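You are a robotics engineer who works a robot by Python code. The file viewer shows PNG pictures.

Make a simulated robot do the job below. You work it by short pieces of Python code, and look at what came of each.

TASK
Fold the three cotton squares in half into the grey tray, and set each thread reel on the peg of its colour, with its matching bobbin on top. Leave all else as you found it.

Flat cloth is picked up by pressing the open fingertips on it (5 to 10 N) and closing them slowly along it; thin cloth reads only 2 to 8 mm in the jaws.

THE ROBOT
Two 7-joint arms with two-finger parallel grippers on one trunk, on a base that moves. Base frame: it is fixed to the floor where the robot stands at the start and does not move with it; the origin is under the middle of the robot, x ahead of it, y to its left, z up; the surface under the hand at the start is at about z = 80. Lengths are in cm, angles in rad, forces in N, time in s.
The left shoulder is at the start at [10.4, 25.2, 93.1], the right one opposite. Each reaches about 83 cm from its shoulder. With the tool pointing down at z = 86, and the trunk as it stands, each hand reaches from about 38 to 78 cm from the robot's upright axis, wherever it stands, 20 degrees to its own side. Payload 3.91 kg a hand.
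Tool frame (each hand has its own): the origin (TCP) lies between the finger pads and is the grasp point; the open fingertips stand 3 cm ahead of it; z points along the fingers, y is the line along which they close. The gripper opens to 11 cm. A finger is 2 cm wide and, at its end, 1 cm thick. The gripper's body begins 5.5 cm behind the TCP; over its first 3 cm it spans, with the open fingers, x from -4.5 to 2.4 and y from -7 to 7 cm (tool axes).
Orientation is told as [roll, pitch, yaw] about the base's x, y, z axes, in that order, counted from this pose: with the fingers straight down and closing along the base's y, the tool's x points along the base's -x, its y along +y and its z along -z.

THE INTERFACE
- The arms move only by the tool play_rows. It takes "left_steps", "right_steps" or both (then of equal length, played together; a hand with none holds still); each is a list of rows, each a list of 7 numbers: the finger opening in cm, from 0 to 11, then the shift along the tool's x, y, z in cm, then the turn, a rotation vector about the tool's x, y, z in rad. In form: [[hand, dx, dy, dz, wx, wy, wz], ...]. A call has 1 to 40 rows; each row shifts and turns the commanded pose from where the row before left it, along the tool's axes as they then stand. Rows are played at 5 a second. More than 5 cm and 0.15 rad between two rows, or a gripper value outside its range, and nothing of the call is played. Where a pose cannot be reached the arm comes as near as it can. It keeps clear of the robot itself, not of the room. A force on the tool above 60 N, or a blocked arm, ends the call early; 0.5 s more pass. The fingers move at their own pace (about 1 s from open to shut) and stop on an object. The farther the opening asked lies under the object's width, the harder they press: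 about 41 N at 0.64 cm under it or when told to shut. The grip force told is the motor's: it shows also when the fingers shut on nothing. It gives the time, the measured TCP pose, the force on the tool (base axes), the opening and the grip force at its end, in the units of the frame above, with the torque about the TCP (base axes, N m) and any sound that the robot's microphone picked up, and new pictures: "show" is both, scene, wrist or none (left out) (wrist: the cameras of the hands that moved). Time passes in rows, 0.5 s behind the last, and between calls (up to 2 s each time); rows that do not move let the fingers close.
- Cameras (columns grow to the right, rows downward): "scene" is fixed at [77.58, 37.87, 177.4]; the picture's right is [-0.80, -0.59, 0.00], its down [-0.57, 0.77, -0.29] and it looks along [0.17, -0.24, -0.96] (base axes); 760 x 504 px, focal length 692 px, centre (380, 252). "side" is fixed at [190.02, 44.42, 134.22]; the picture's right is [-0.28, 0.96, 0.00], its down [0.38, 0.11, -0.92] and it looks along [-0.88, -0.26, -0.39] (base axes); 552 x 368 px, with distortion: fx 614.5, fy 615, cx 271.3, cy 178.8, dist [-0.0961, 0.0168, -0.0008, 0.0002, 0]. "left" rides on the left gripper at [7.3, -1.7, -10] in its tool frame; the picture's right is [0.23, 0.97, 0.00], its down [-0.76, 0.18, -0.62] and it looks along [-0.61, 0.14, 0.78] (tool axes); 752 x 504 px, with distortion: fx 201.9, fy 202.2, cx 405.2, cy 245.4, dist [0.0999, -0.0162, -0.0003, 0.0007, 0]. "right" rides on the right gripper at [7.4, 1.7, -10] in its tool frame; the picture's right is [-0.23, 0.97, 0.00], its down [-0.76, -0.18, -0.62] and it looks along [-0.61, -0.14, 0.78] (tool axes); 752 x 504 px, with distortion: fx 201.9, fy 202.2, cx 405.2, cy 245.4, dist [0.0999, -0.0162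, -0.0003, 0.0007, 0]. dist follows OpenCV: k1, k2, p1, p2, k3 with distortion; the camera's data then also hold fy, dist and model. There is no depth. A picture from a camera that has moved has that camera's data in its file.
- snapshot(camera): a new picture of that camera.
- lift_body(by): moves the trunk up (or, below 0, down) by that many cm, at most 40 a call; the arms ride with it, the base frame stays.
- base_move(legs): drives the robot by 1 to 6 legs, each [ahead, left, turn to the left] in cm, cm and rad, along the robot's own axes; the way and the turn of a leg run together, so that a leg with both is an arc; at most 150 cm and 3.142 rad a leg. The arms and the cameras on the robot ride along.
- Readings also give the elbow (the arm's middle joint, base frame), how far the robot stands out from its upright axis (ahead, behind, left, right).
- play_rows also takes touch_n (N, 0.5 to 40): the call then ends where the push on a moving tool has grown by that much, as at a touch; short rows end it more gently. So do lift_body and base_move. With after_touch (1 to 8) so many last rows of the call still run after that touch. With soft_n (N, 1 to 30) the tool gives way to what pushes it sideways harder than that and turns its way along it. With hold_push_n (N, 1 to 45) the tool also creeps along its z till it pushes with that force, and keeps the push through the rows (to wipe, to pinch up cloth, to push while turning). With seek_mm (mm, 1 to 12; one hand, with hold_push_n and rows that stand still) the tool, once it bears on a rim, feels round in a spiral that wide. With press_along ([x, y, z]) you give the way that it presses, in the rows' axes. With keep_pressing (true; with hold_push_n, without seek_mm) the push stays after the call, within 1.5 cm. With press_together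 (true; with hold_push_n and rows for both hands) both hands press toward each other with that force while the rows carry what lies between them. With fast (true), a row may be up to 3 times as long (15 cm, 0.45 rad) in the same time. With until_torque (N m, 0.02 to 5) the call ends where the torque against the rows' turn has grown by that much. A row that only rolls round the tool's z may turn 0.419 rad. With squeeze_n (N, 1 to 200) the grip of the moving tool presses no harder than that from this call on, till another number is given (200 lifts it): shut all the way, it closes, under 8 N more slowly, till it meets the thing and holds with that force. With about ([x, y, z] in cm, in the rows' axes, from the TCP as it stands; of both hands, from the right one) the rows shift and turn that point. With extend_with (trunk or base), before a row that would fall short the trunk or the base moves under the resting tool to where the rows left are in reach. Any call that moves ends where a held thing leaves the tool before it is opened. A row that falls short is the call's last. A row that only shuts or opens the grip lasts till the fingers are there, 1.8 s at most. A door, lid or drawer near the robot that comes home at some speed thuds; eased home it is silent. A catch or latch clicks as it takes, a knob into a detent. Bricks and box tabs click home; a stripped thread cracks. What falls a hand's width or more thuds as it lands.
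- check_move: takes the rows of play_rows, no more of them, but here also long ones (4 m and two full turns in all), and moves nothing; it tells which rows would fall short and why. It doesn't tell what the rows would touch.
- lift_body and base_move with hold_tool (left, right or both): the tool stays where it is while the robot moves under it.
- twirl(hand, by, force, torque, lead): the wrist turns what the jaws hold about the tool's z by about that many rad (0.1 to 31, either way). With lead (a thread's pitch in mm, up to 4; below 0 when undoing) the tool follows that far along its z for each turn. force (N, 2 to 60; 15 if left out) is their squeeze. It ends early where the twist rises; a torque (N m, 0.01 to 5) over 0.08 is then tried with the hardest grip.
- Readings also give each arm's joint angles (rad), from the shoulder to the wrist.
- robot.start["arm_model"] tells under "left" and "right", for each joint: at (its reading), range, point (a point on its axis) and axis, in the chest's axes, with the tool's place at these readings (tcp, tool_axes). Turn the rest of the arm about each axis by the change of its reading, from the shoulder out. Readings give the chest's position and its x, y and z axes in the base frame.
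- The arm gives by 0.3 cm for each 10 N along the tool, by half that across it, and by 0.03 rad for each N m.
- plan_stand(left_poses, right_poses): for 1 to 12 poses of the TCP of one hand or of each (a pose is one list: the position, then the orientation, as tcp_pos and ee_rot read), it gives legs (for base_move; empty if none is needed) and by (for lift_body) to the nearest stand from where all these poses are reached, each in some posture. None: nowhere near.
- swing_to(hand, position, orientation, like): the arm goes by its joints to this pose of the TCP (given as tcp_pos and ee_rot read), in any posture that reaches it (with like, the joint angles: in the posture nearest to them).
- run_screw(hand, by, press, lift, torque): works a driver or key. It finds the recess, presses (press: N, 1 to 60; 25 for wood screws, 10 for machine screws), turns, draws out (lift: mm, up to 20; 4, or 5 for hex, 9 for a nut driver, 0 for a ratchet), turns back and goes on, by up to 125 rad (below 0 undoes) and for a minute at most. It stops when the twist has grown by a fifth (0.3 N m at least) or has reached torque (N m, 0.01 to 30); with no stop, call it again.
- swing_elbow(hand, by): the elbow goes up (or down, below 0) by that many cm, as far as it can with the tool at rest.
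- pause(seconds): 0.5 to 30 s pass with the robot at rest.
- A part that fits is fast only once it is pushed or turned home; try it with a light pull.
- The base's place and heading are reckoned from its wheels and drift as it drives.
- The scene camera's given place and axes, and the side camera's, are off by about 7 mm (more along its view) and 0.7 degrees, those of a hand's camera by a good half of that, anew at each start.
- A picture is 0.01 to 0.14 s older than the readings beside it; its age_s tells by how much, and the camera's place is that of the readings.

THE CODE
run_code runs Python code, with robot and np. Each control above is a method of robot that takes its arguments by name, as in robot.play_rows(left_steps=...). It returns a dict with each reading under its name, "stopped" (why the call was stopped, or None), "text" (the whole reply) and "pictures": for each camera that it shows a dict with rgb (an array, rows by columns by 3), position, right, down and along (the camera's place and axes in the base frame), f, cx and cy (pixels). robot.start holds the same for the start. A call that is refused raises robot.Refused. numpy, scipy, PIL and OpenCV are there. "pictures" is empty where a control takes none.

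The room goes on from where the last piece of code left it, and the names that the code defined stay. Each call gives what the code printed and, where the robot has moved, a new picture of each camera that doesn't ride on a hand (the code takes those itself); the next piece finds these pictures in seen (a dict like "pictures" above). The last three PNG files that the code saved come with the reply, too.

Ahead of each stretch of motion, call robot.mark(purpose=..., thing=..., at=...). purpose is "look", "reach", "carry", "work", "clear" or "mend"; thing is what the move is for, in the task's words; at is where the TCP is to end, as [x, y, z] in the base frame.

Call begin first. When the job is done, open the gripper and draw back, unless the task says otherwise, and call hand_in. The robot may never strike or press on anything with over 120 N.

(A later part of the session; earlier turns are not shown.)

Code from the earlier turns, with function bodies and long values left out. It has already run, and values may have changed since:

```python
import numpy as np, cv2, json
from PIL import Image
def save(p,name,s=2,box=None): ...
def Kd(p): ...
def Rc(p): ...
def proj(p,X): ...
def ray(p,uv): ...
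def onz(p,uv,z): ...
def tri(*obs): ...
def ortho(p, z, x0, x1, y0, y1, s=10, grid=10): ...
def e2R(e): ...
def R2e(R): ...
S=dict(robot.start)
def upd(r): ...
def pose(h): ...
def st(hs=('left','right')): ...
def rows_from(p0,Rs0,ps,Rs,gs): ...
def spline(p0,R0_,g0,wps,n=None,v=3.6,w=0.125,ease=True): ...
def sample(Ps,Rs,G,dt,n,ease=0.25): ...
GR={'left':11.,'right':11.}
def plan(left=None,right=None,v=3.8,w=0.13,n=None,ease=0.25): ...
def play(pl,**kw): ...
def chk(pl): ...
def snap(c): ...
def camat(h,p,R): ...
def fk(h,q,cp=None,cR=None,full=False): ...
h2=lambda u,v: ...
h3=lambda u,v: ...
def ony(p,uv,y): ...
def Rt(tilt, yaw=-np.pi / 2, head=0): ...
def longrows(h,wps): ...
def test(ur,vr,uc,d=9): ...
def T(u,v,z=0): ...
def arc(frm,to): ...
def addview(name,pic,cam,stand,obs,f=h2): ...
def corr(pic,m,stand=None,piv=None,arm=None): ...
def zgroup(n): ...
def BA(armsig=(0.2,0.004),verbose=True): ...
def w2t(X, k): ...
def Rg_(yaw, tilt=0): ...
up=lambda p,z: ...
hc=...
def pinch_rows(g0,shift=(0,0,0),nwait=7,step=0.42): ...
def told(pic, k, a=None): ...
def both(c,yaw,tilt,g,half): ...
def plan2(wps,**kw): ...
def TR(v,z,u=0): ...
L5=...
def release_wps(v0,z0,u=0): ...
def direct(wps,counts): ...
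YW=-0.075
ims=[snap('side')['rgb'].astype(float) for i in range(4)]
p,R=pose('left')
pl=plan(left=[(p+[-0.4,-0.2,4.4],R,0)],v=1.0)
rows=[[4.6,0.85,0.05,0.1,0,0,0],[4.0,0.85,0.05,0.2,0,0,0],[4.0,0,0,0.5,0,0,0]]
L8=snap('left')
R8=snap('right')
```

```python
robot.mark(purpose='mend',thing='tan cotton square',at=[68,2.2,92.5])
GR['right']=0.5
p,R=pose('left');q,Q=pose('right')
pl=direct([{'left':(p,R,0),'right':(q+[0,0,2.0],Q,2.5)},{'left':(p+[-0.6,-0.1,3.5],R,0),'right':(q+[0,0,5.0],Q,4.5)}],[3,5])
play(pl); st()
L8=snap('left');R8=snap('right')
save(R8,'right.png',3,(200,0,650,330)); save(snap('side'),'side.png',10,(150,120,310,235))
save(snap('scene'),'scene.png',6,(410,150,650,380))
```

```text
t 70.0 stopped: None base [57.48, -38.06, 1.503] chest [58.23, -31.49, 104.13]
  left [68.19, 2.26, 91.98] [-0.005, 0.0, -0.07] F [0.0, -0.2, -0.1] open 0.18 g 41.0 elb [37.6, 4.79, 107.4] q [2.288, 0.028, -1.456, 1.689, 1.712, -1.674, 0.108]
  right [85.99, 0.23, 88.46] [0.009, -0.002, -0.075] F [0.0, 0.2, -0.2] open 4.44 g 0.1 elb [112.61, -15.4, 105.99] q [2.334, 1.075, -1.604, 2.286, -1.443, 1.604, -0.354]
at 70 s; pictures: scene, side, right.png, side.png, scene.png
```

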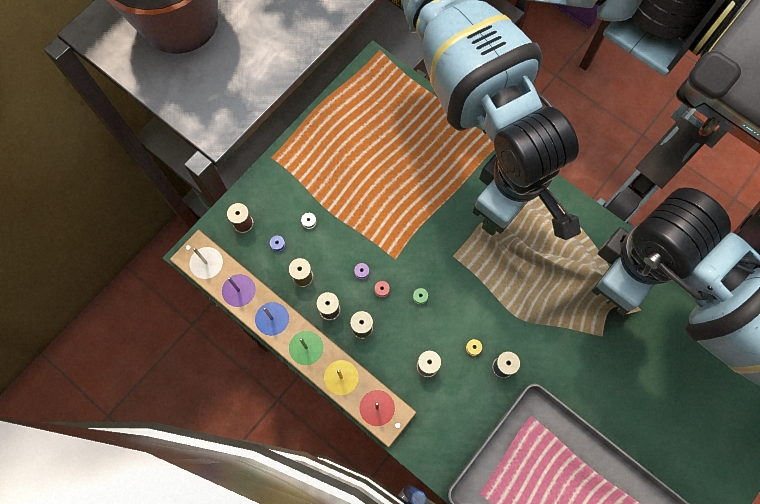

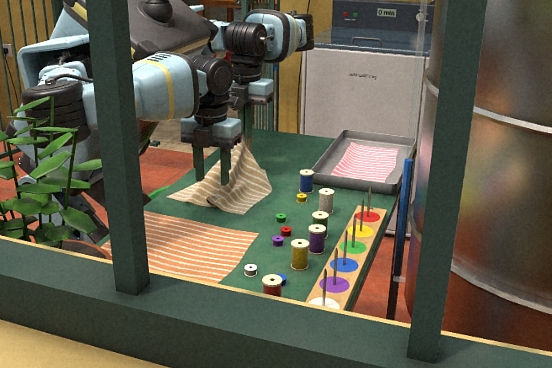

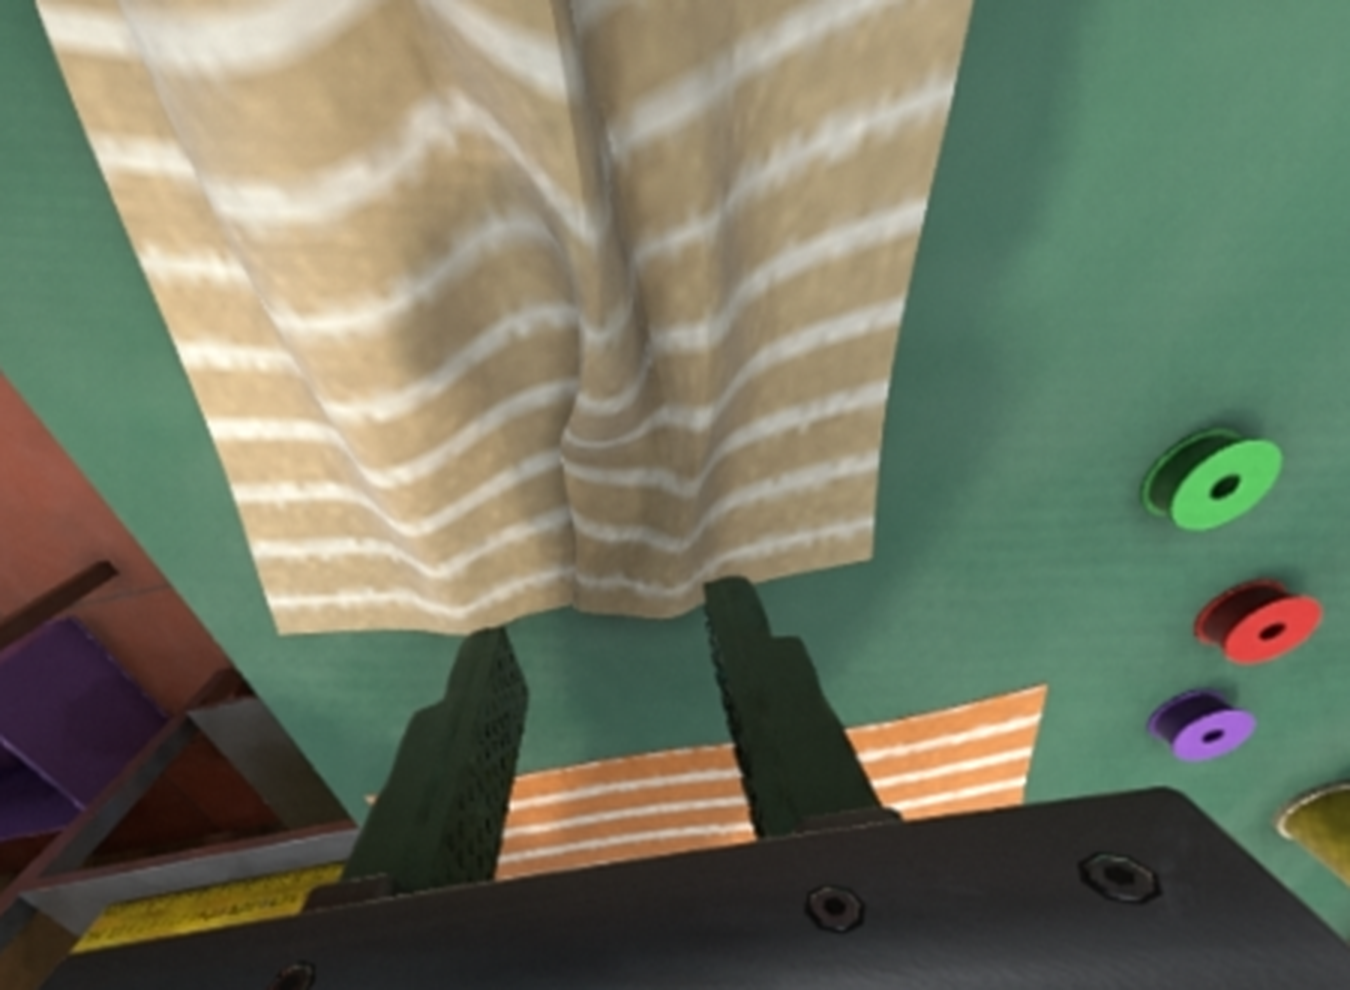

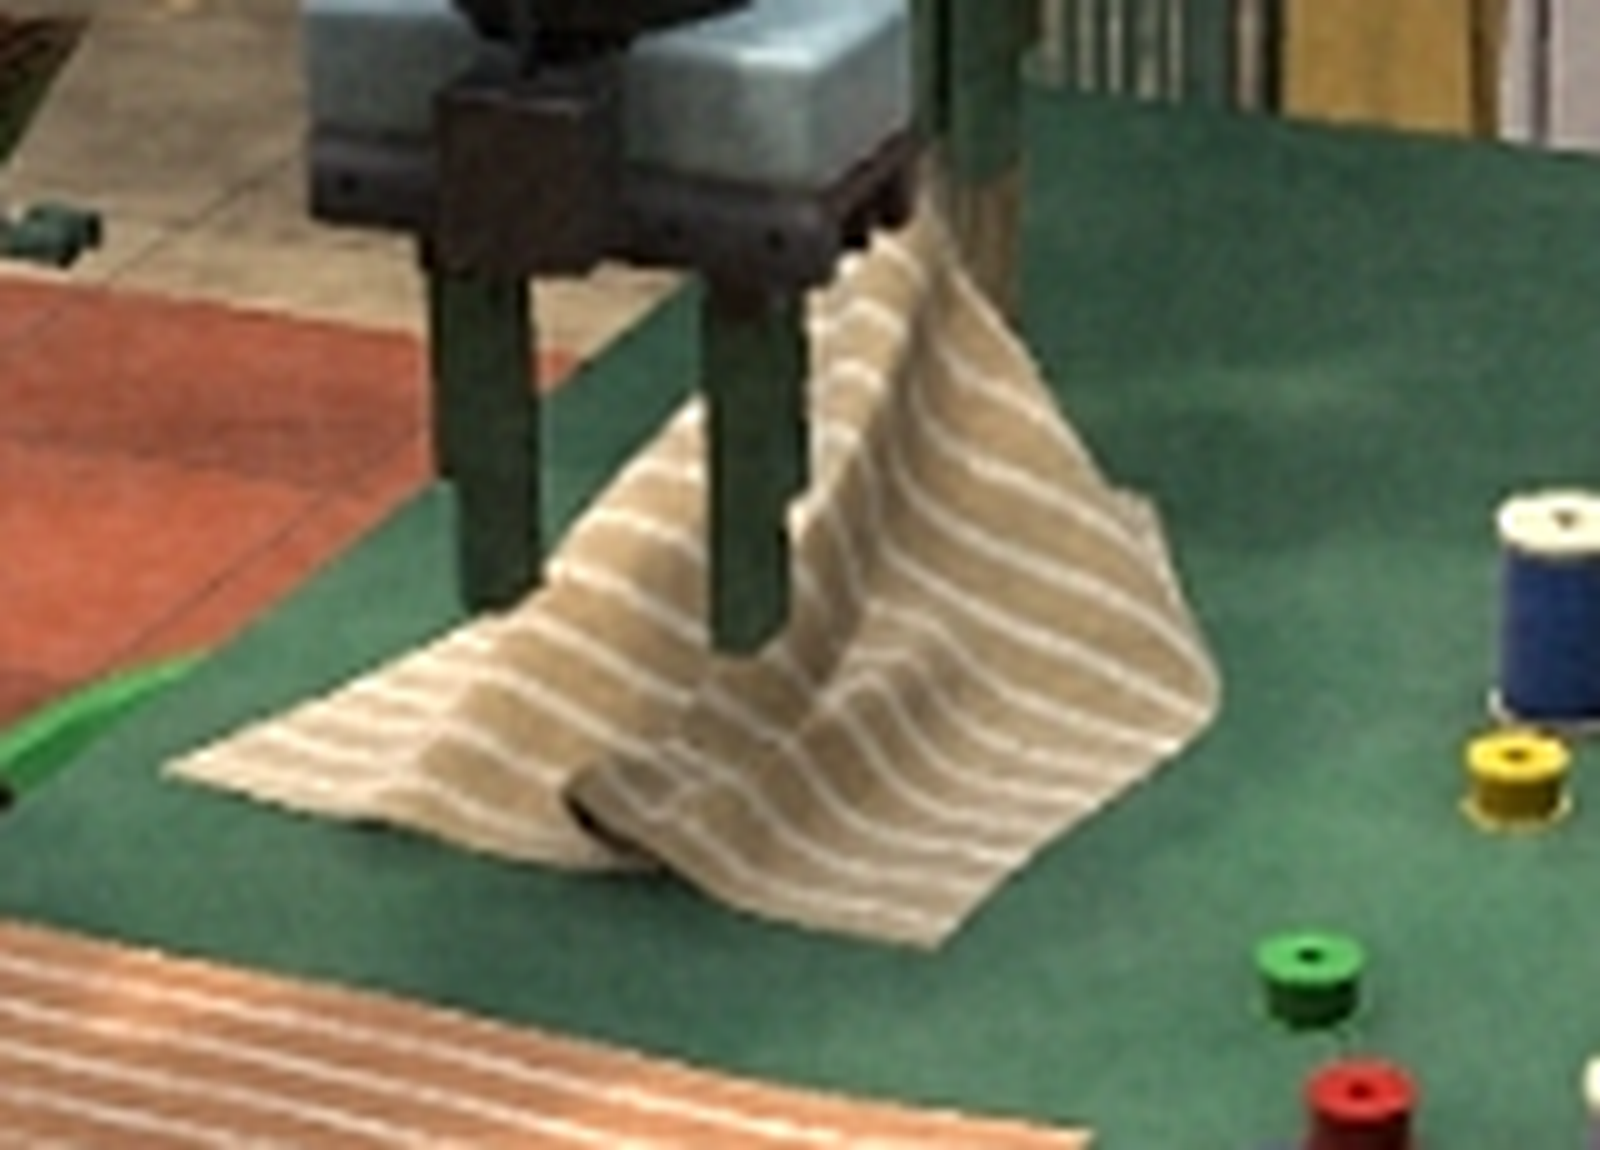

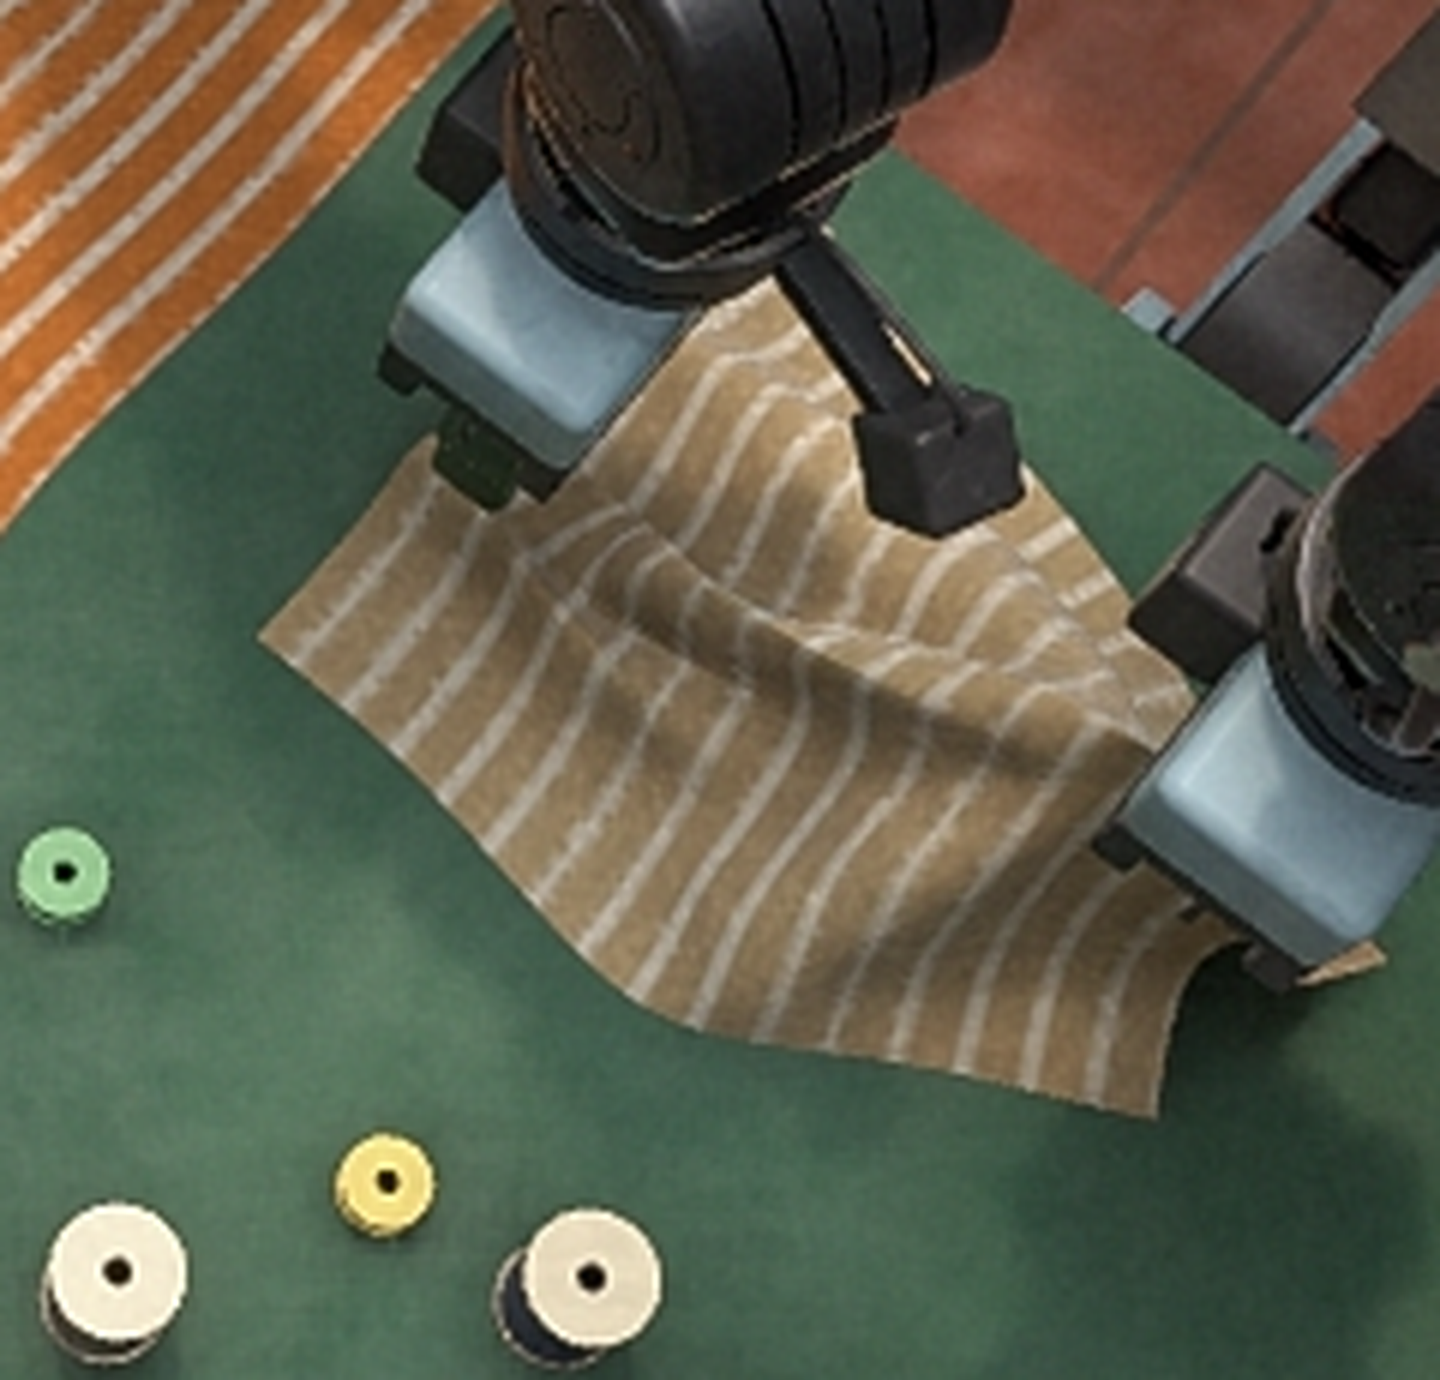

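```python
c=hc(R8,'right'); f3=lambda u,v:(200+u/3-1/3,v/3-1/3)
print(onz(c,f3(872,558),80.4),onz(c,f3(278,633),80.4))
robot.mark(purpose='mend',thing='tan cotton square',at=[82.5,4.5,85.5])
p,R=pose('left');q,Q=pose('right')
pl=direct([{'left':(p+[-2.2,-0.2,-1.2],R,0),'right':(q+[-1.5,2,0],Q,1.5)},{'left':(p+[-5,-0.5,-4.0],R,0),'right':(np.array([82.5,4.5,86.0]),Rg_(YW),0)}],[4,5])
play(pl); st()
L8=snap('left');R8=snap('right')
save(snap('side'),'side.png',10,(150,120,310,235))
save(snap('scene'),'scene.png',6,(410,150,650,380))
Image.fromarray(np.hstack([ortho(hc(L8,'left'),79.9,53,83,-16,20,s=20,grid=5),ortho(hc(R8,'right'),80.4,70,100,-16,20,s=20,grid=5)])).save('o1.png')
```

```text
[88.2952187   7.53078551 80.4       ] [ 85.18076904 -10.55094307  80.4       ]
t 72.3 stopped: None base [57.49, -38.06, 1.503] chest [58.25, -31.51, 104.29]
  left [63.16, 1.73, 88.02] [-0.005, 0.002, -0.07] F [0.5, 0.0, 0.2] open 0.18 g 41.1 elb [32.59, 5.29, 105.0] q [2.213, 0.18, -1.501, 1.887, 1.646, -1.632, 0.141]
  right [82.51, 4.52, 86.02] [0.002, -0.003, -0.079] F [0.1, 0.4, 0.2] open 0.0 g 31.7 elb [109.32, -10.59, 105.7] q [2.283, 0.902, -1.651, 2.135, -1.504, 1.546, -0.337]
at 72 s; pictures: scene, side, side.png, scene.png, o1.png
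```

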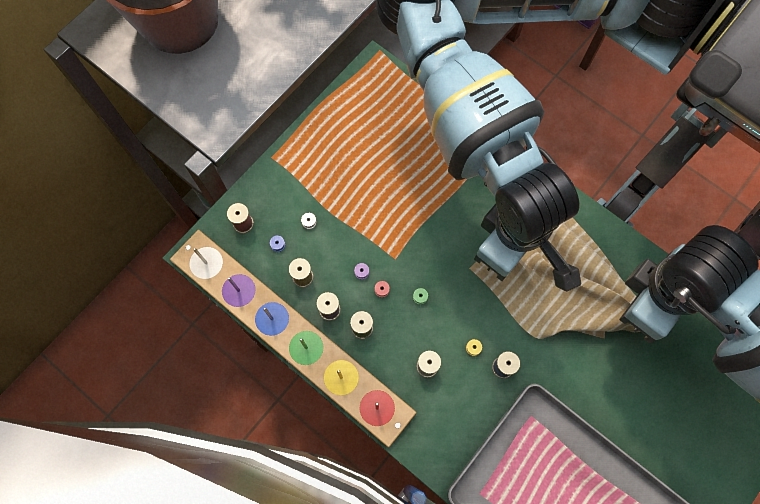

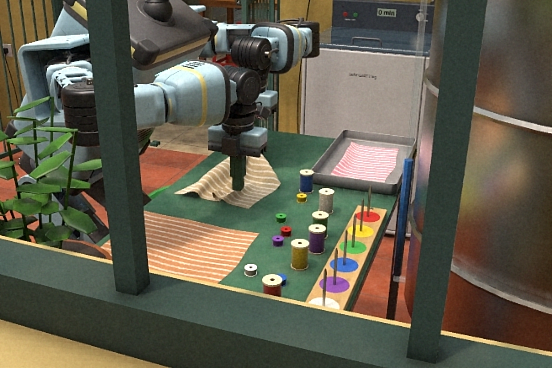

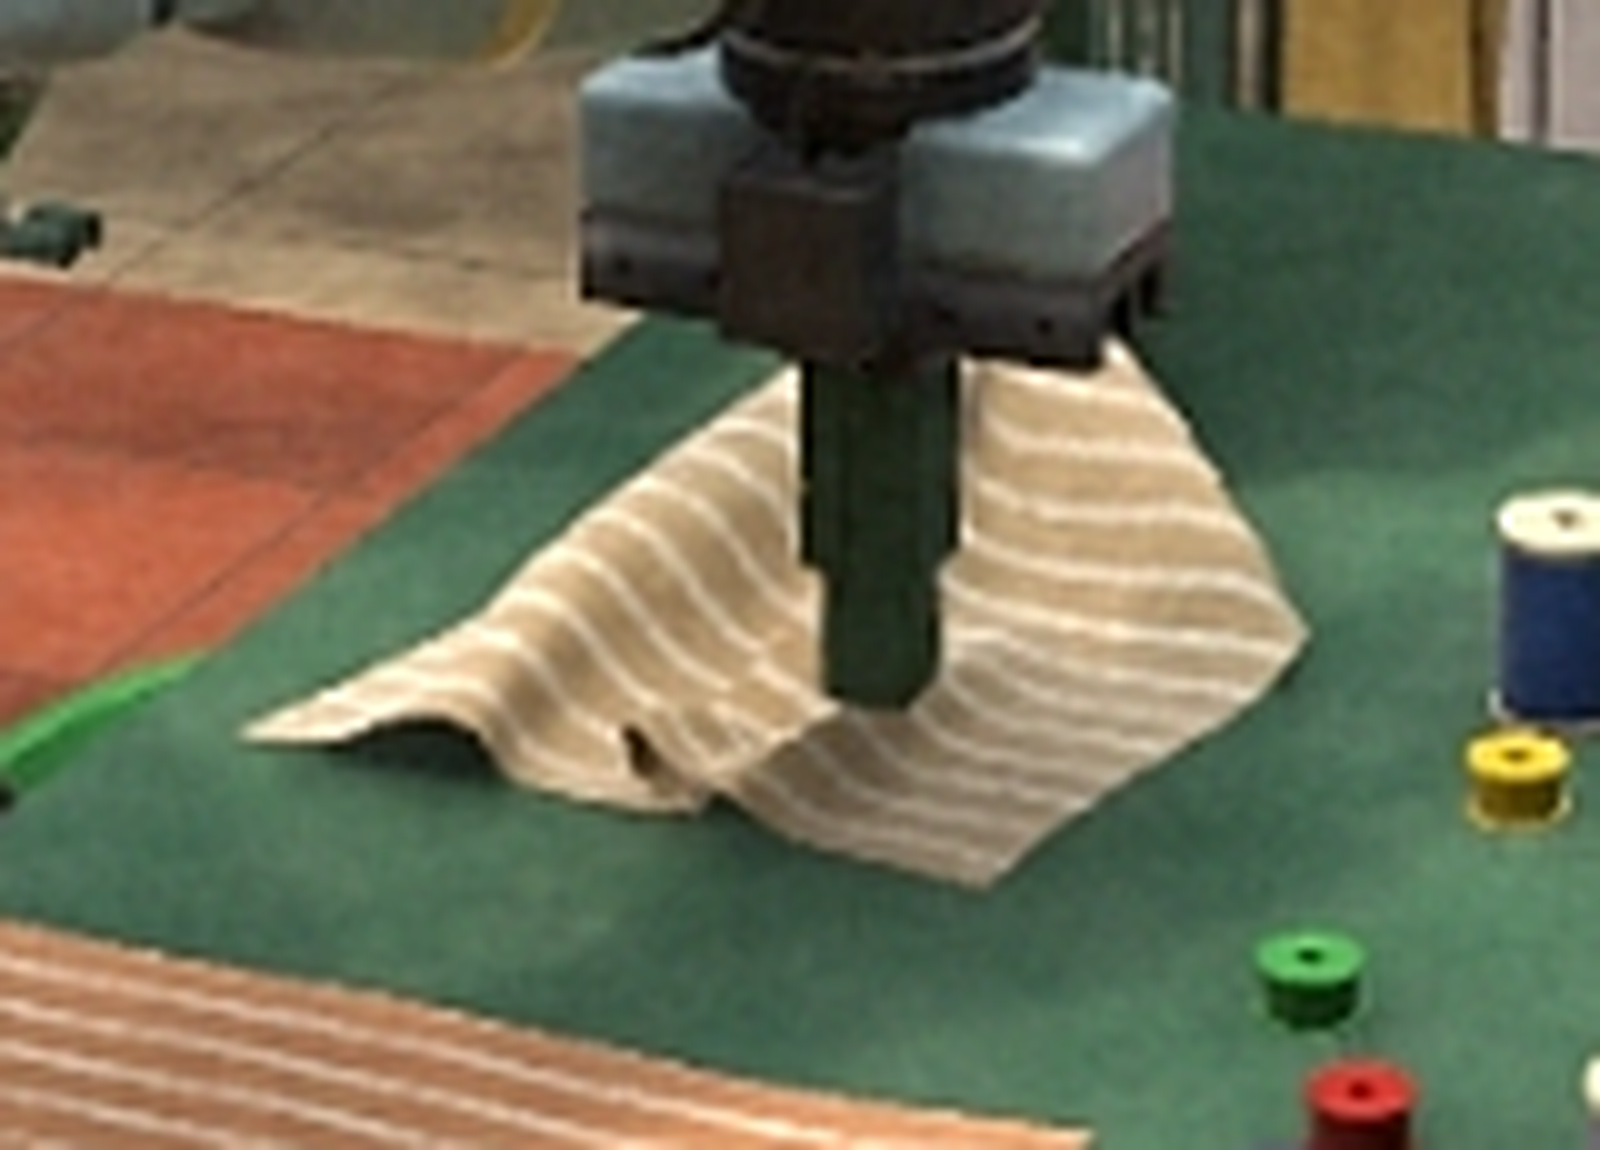

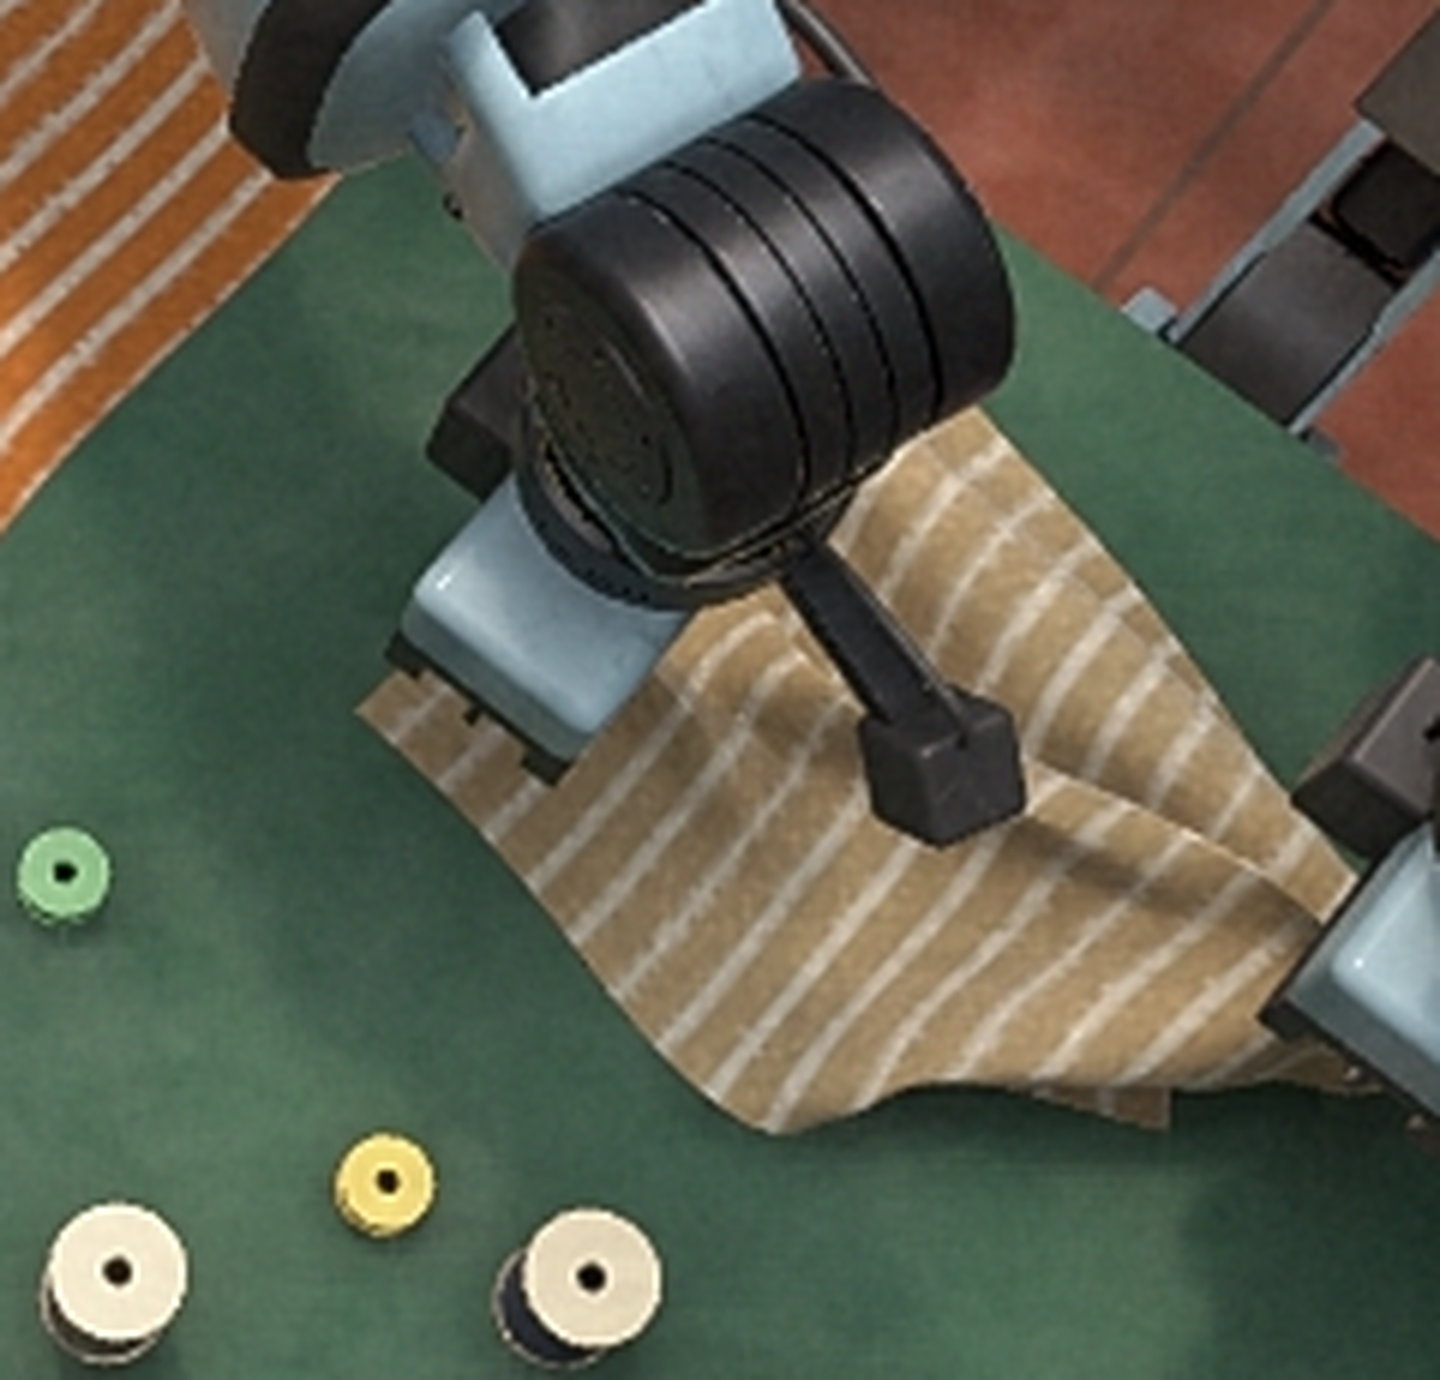

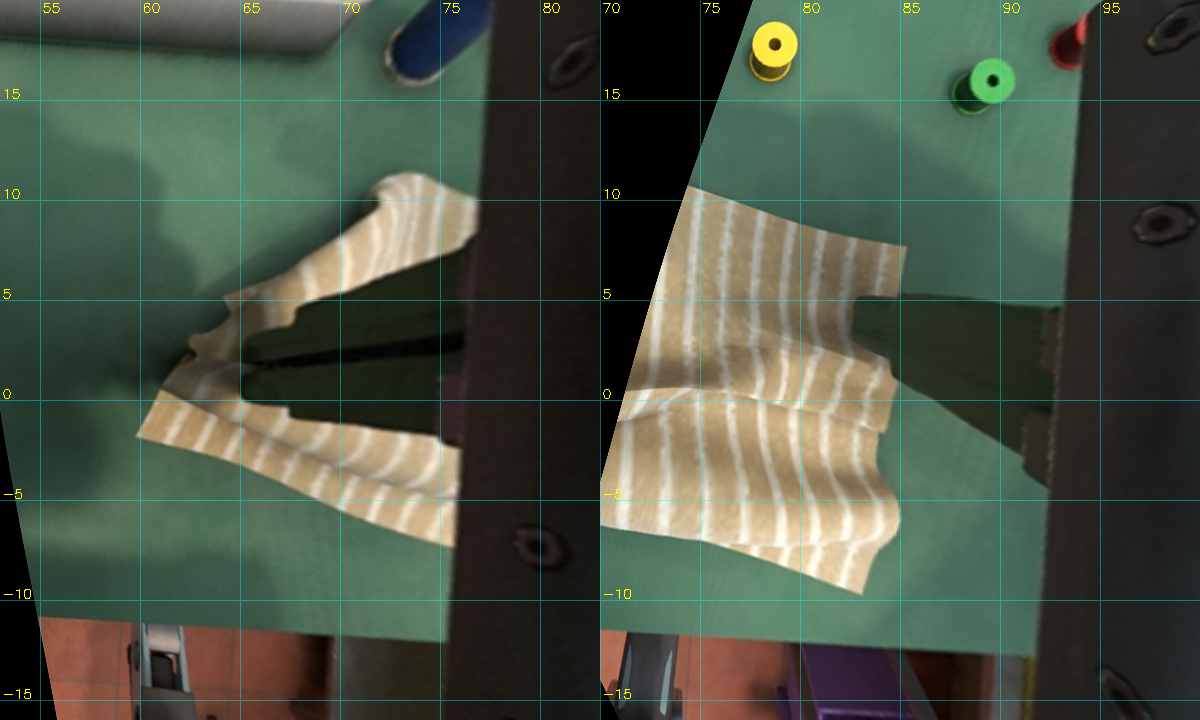

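```python
robot.mark(purpose='mend',thing='tan cotton square',at=[81.8,12.7,83.4])
q,Q=pose('right')
play(direct([{'right':(np.array([83,5.7,84.0]),Q,0)}],[3]))
q,Q=pose('right'); d=Q.T@np.array([-1.2,7.0,0])/10
r=play(dict(right_steps=[[0]*7]*2+[[0,d[0],d[1],0,0,0,0]]*10),hold_push_n=4); st(); print(S['right_wrist_torque'])
L8=snap('left');R8=snap('right')
save(snap('side'),'side.png',10,(150,120,330,235))
save(snap('scene'),'scene.png',6,(410,150,650,380))
Image.fromarray(np.hstack([ortho(hc(L8,'left'),79.9,53,83,-16,20,s=20,grid=5),ortho(hc(R8,'right'),80.4,70,100,-16,20,s=20,grid=5)])).save('o1.png')
```

```text
t 76.2 stopped: None base [57.49, -38.06, 1.503] chest [58.23, -31.54, 104.3]
  left [63.17, 1.72, 88.05] [-0.004, 0.002, -0.07] F [0.9, 0.5, 0.0] open 0.18 g 41.3 elb [32.59, 5.29, 105.0] q [2.213, 0.18, -1.501, 1.885, 1.646, -1.632, 0.141]
  right [81.75, 12.58, 83.49] [-0.002, -0.002, -0.077] F [0.3, -3.7, 5.0] open 0.0 g 31.7 elb [105.69, -6.69, 104.1] q [2.208, 0.745, -1.649, 1.806, -1.55, 1.52, -0.504]
[-0.1, 0.03, 0.02]
at 76 s; pictures: scene, side, side.png, scene.png, o1.png
```

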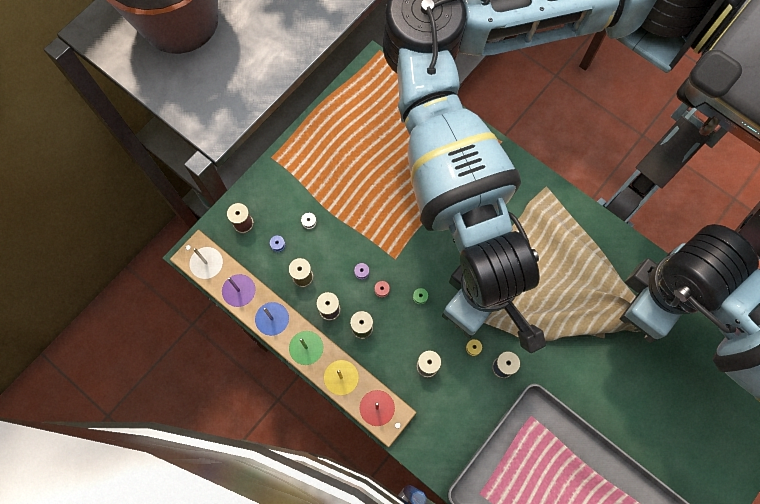

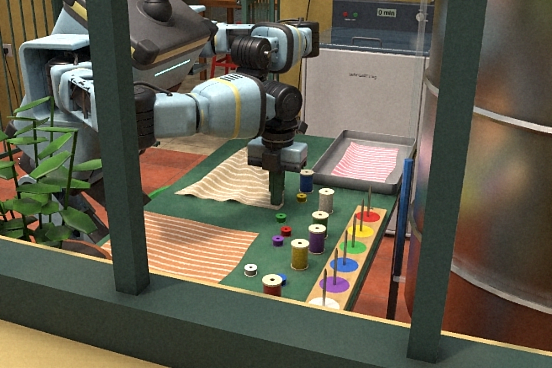

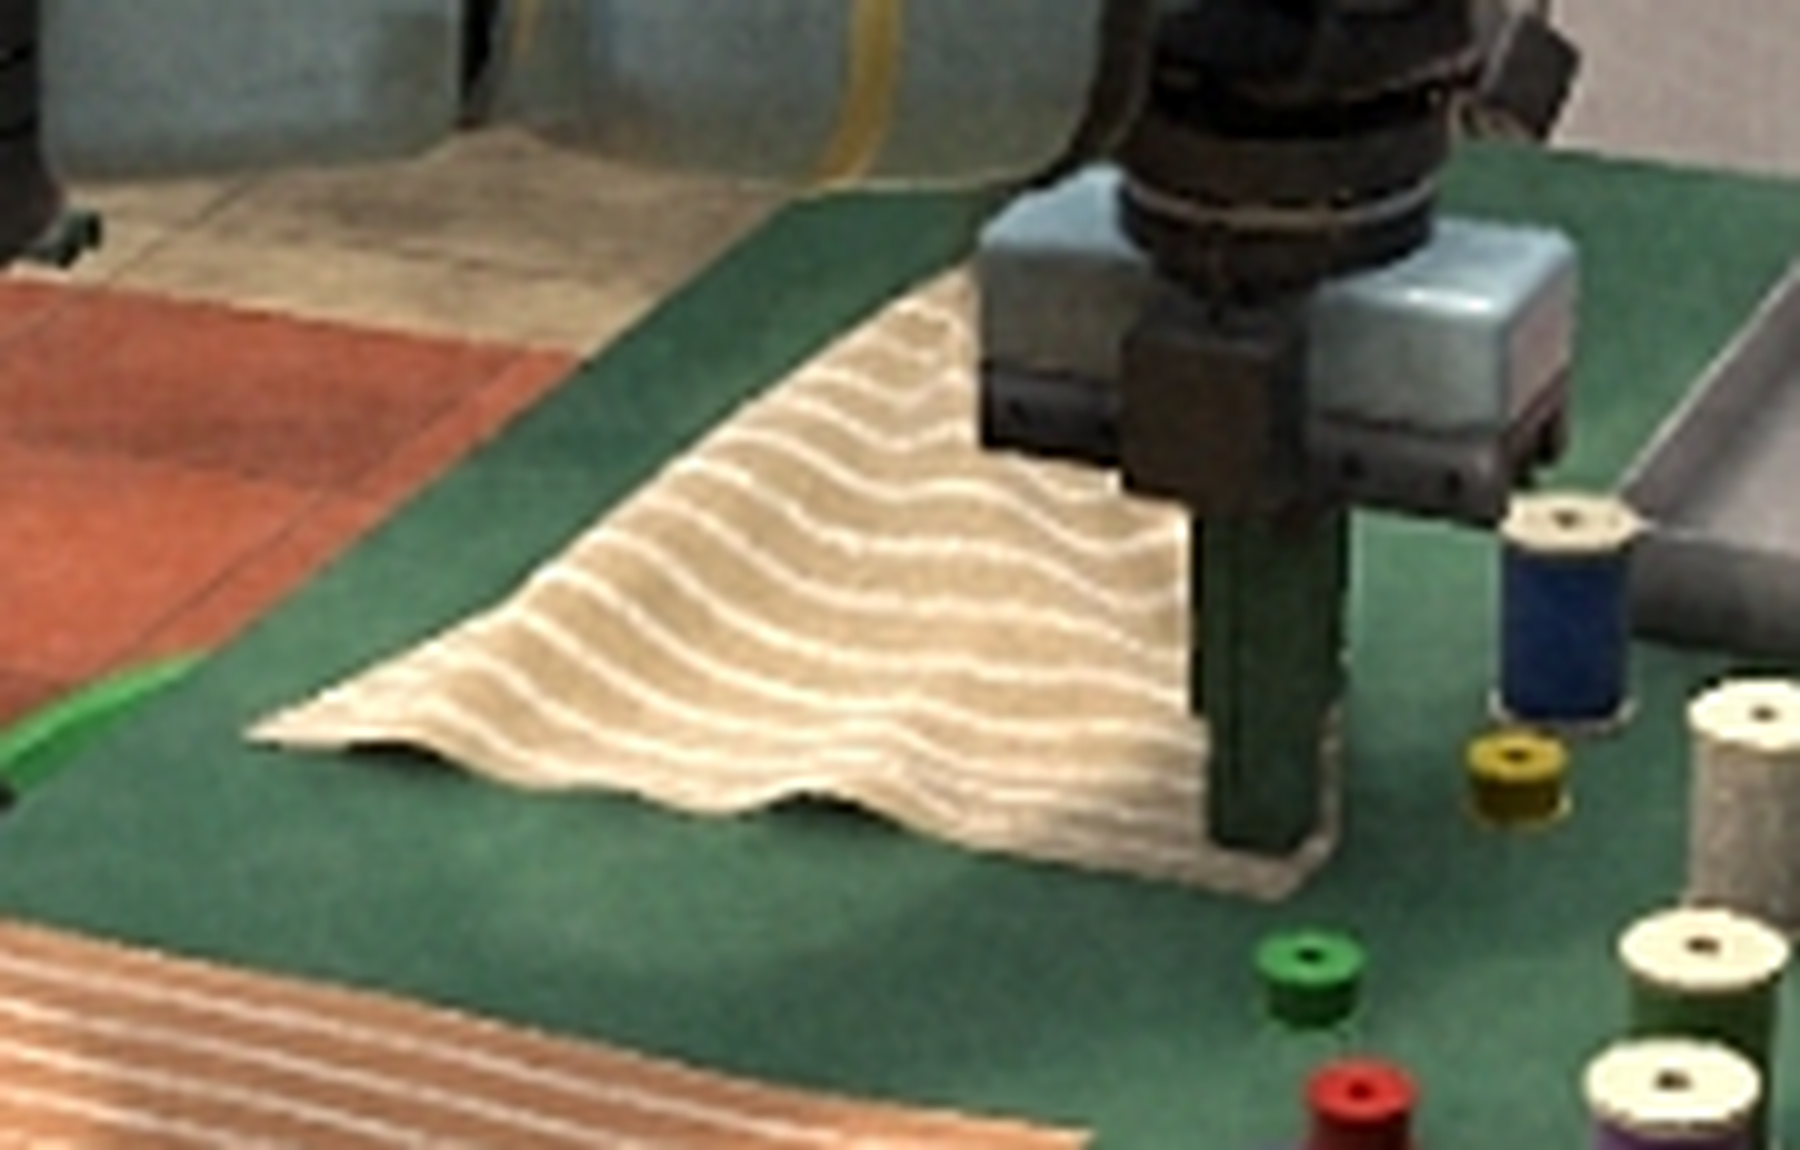

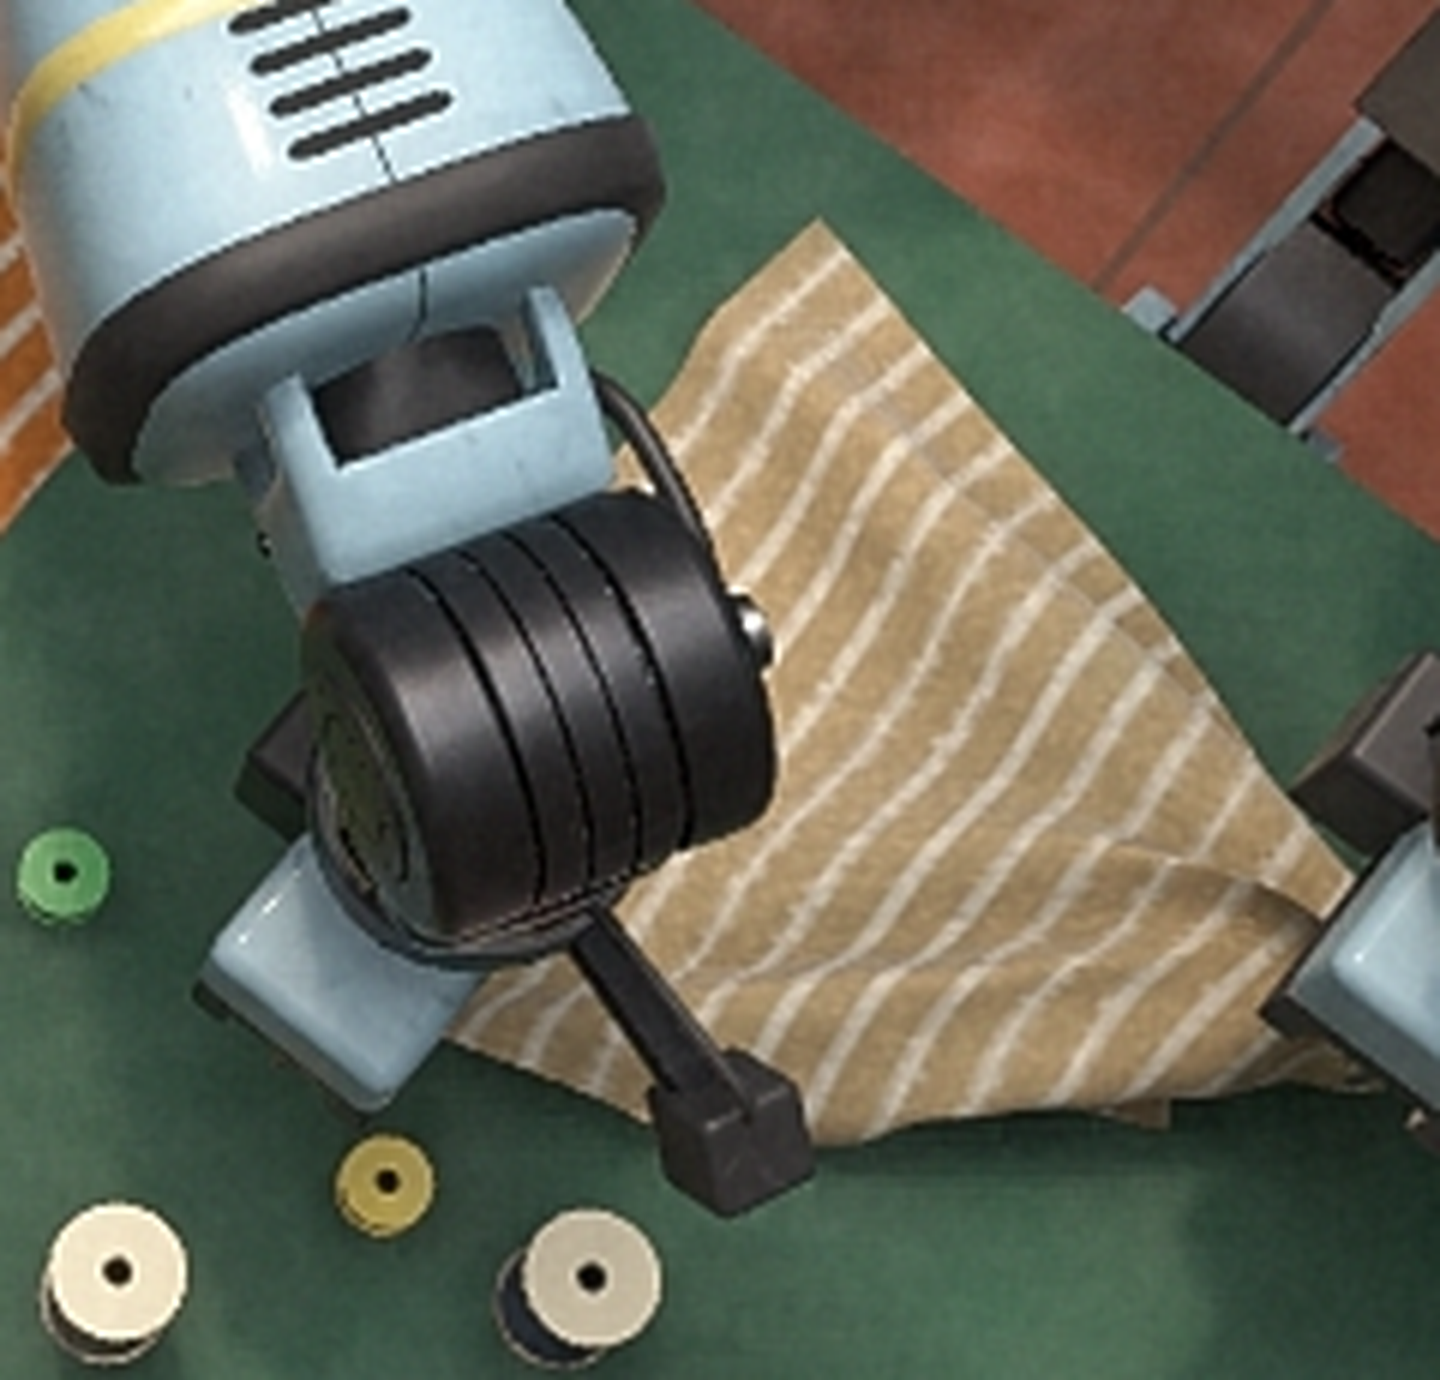

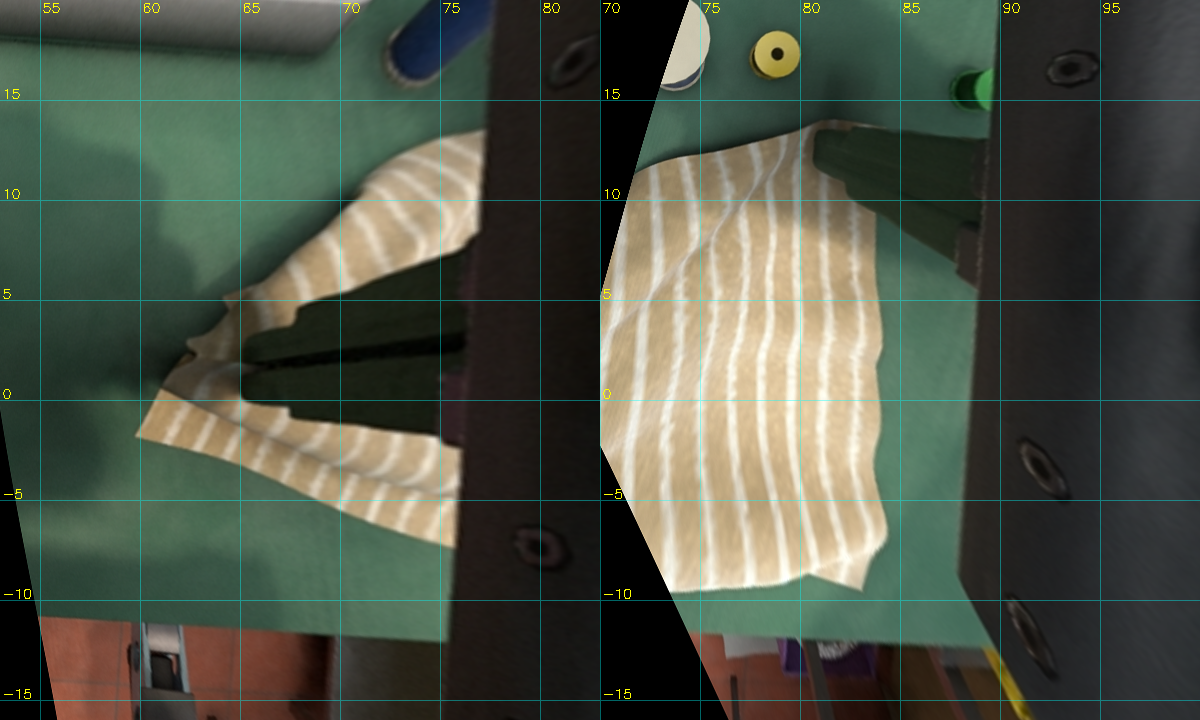

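```python
robot.mark(purpose='mend',thing='tan cotton square',at=[80.4,1.6,83.4])
q,Q=pose('right')
pl=plan(right=[(q+[0,-0.3,1.8],Rg_(-0.03),0.5),([80.6,4,86],Rg_(-0.02),5.5),([80.4,1.6,84.3],Rg_(-0.02),6)],v=2.2)
play(pl); st(('right',)); F0=np.array(S['right_wrist_force']);T0=np.array(S['right_wrist_torque'])
R9=snap('right')
r=play(dict(right_steps=[[6,0,0,0.2,0,0,0]]*2+[[6,0,0,0,0,0,0]]*3),hold_push_n=8,keep_pressing=True); st(('right',)); print(np.array(S['right_wrist_force'])-F0,np.array(S['right_wrist_torque'])-T0)
R8=snap('right')
save(snap('side'),'side.png',10,(150,120,330,235))
Image.fromarray(np.hstack([ortho(hc(R9,'right'),80.4,70,100,-16,20,s=20,grid=5),ortho(hc(R8,'right'),80.4,70,100,-16,20,s=20,grid=5)])).save('o1.png')
```

```text
t 78.5 stopped: None base [57.49, -38.06, 1.503] chest [58.24, -31.5, 104.32]
  right [80.44, 1.67, 84.19] [0.002, -0.002, -0.023] F [0.1, 0.4, 0.1] open 6.12 g 0.1 elb [109.02, -10.11, 104.41] q [2.227, 0.885, -1.642, 2.238, -1.557, 1.529, -0.269]
t 79.8 stopped: None base [57.49, -38.06, 1.503] chest [58.23, -31.54, 104.33]
  right [80.44, 1.72, 83.44] [0.004, -0.002, -0.023] F [0.4, -0.2, 7.2] open 5.86 g 1.5 elb [108.91, -10.01, 104.01] q [2.21, 0.885, -1.649, 2.236, -1.58, 1.52, -0.269]
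[ 0.3 -0.6  7.1] [ 0.03 -0.05 -0.01]
at 80 s; pictures: scene, side, side.png, o1.png
```

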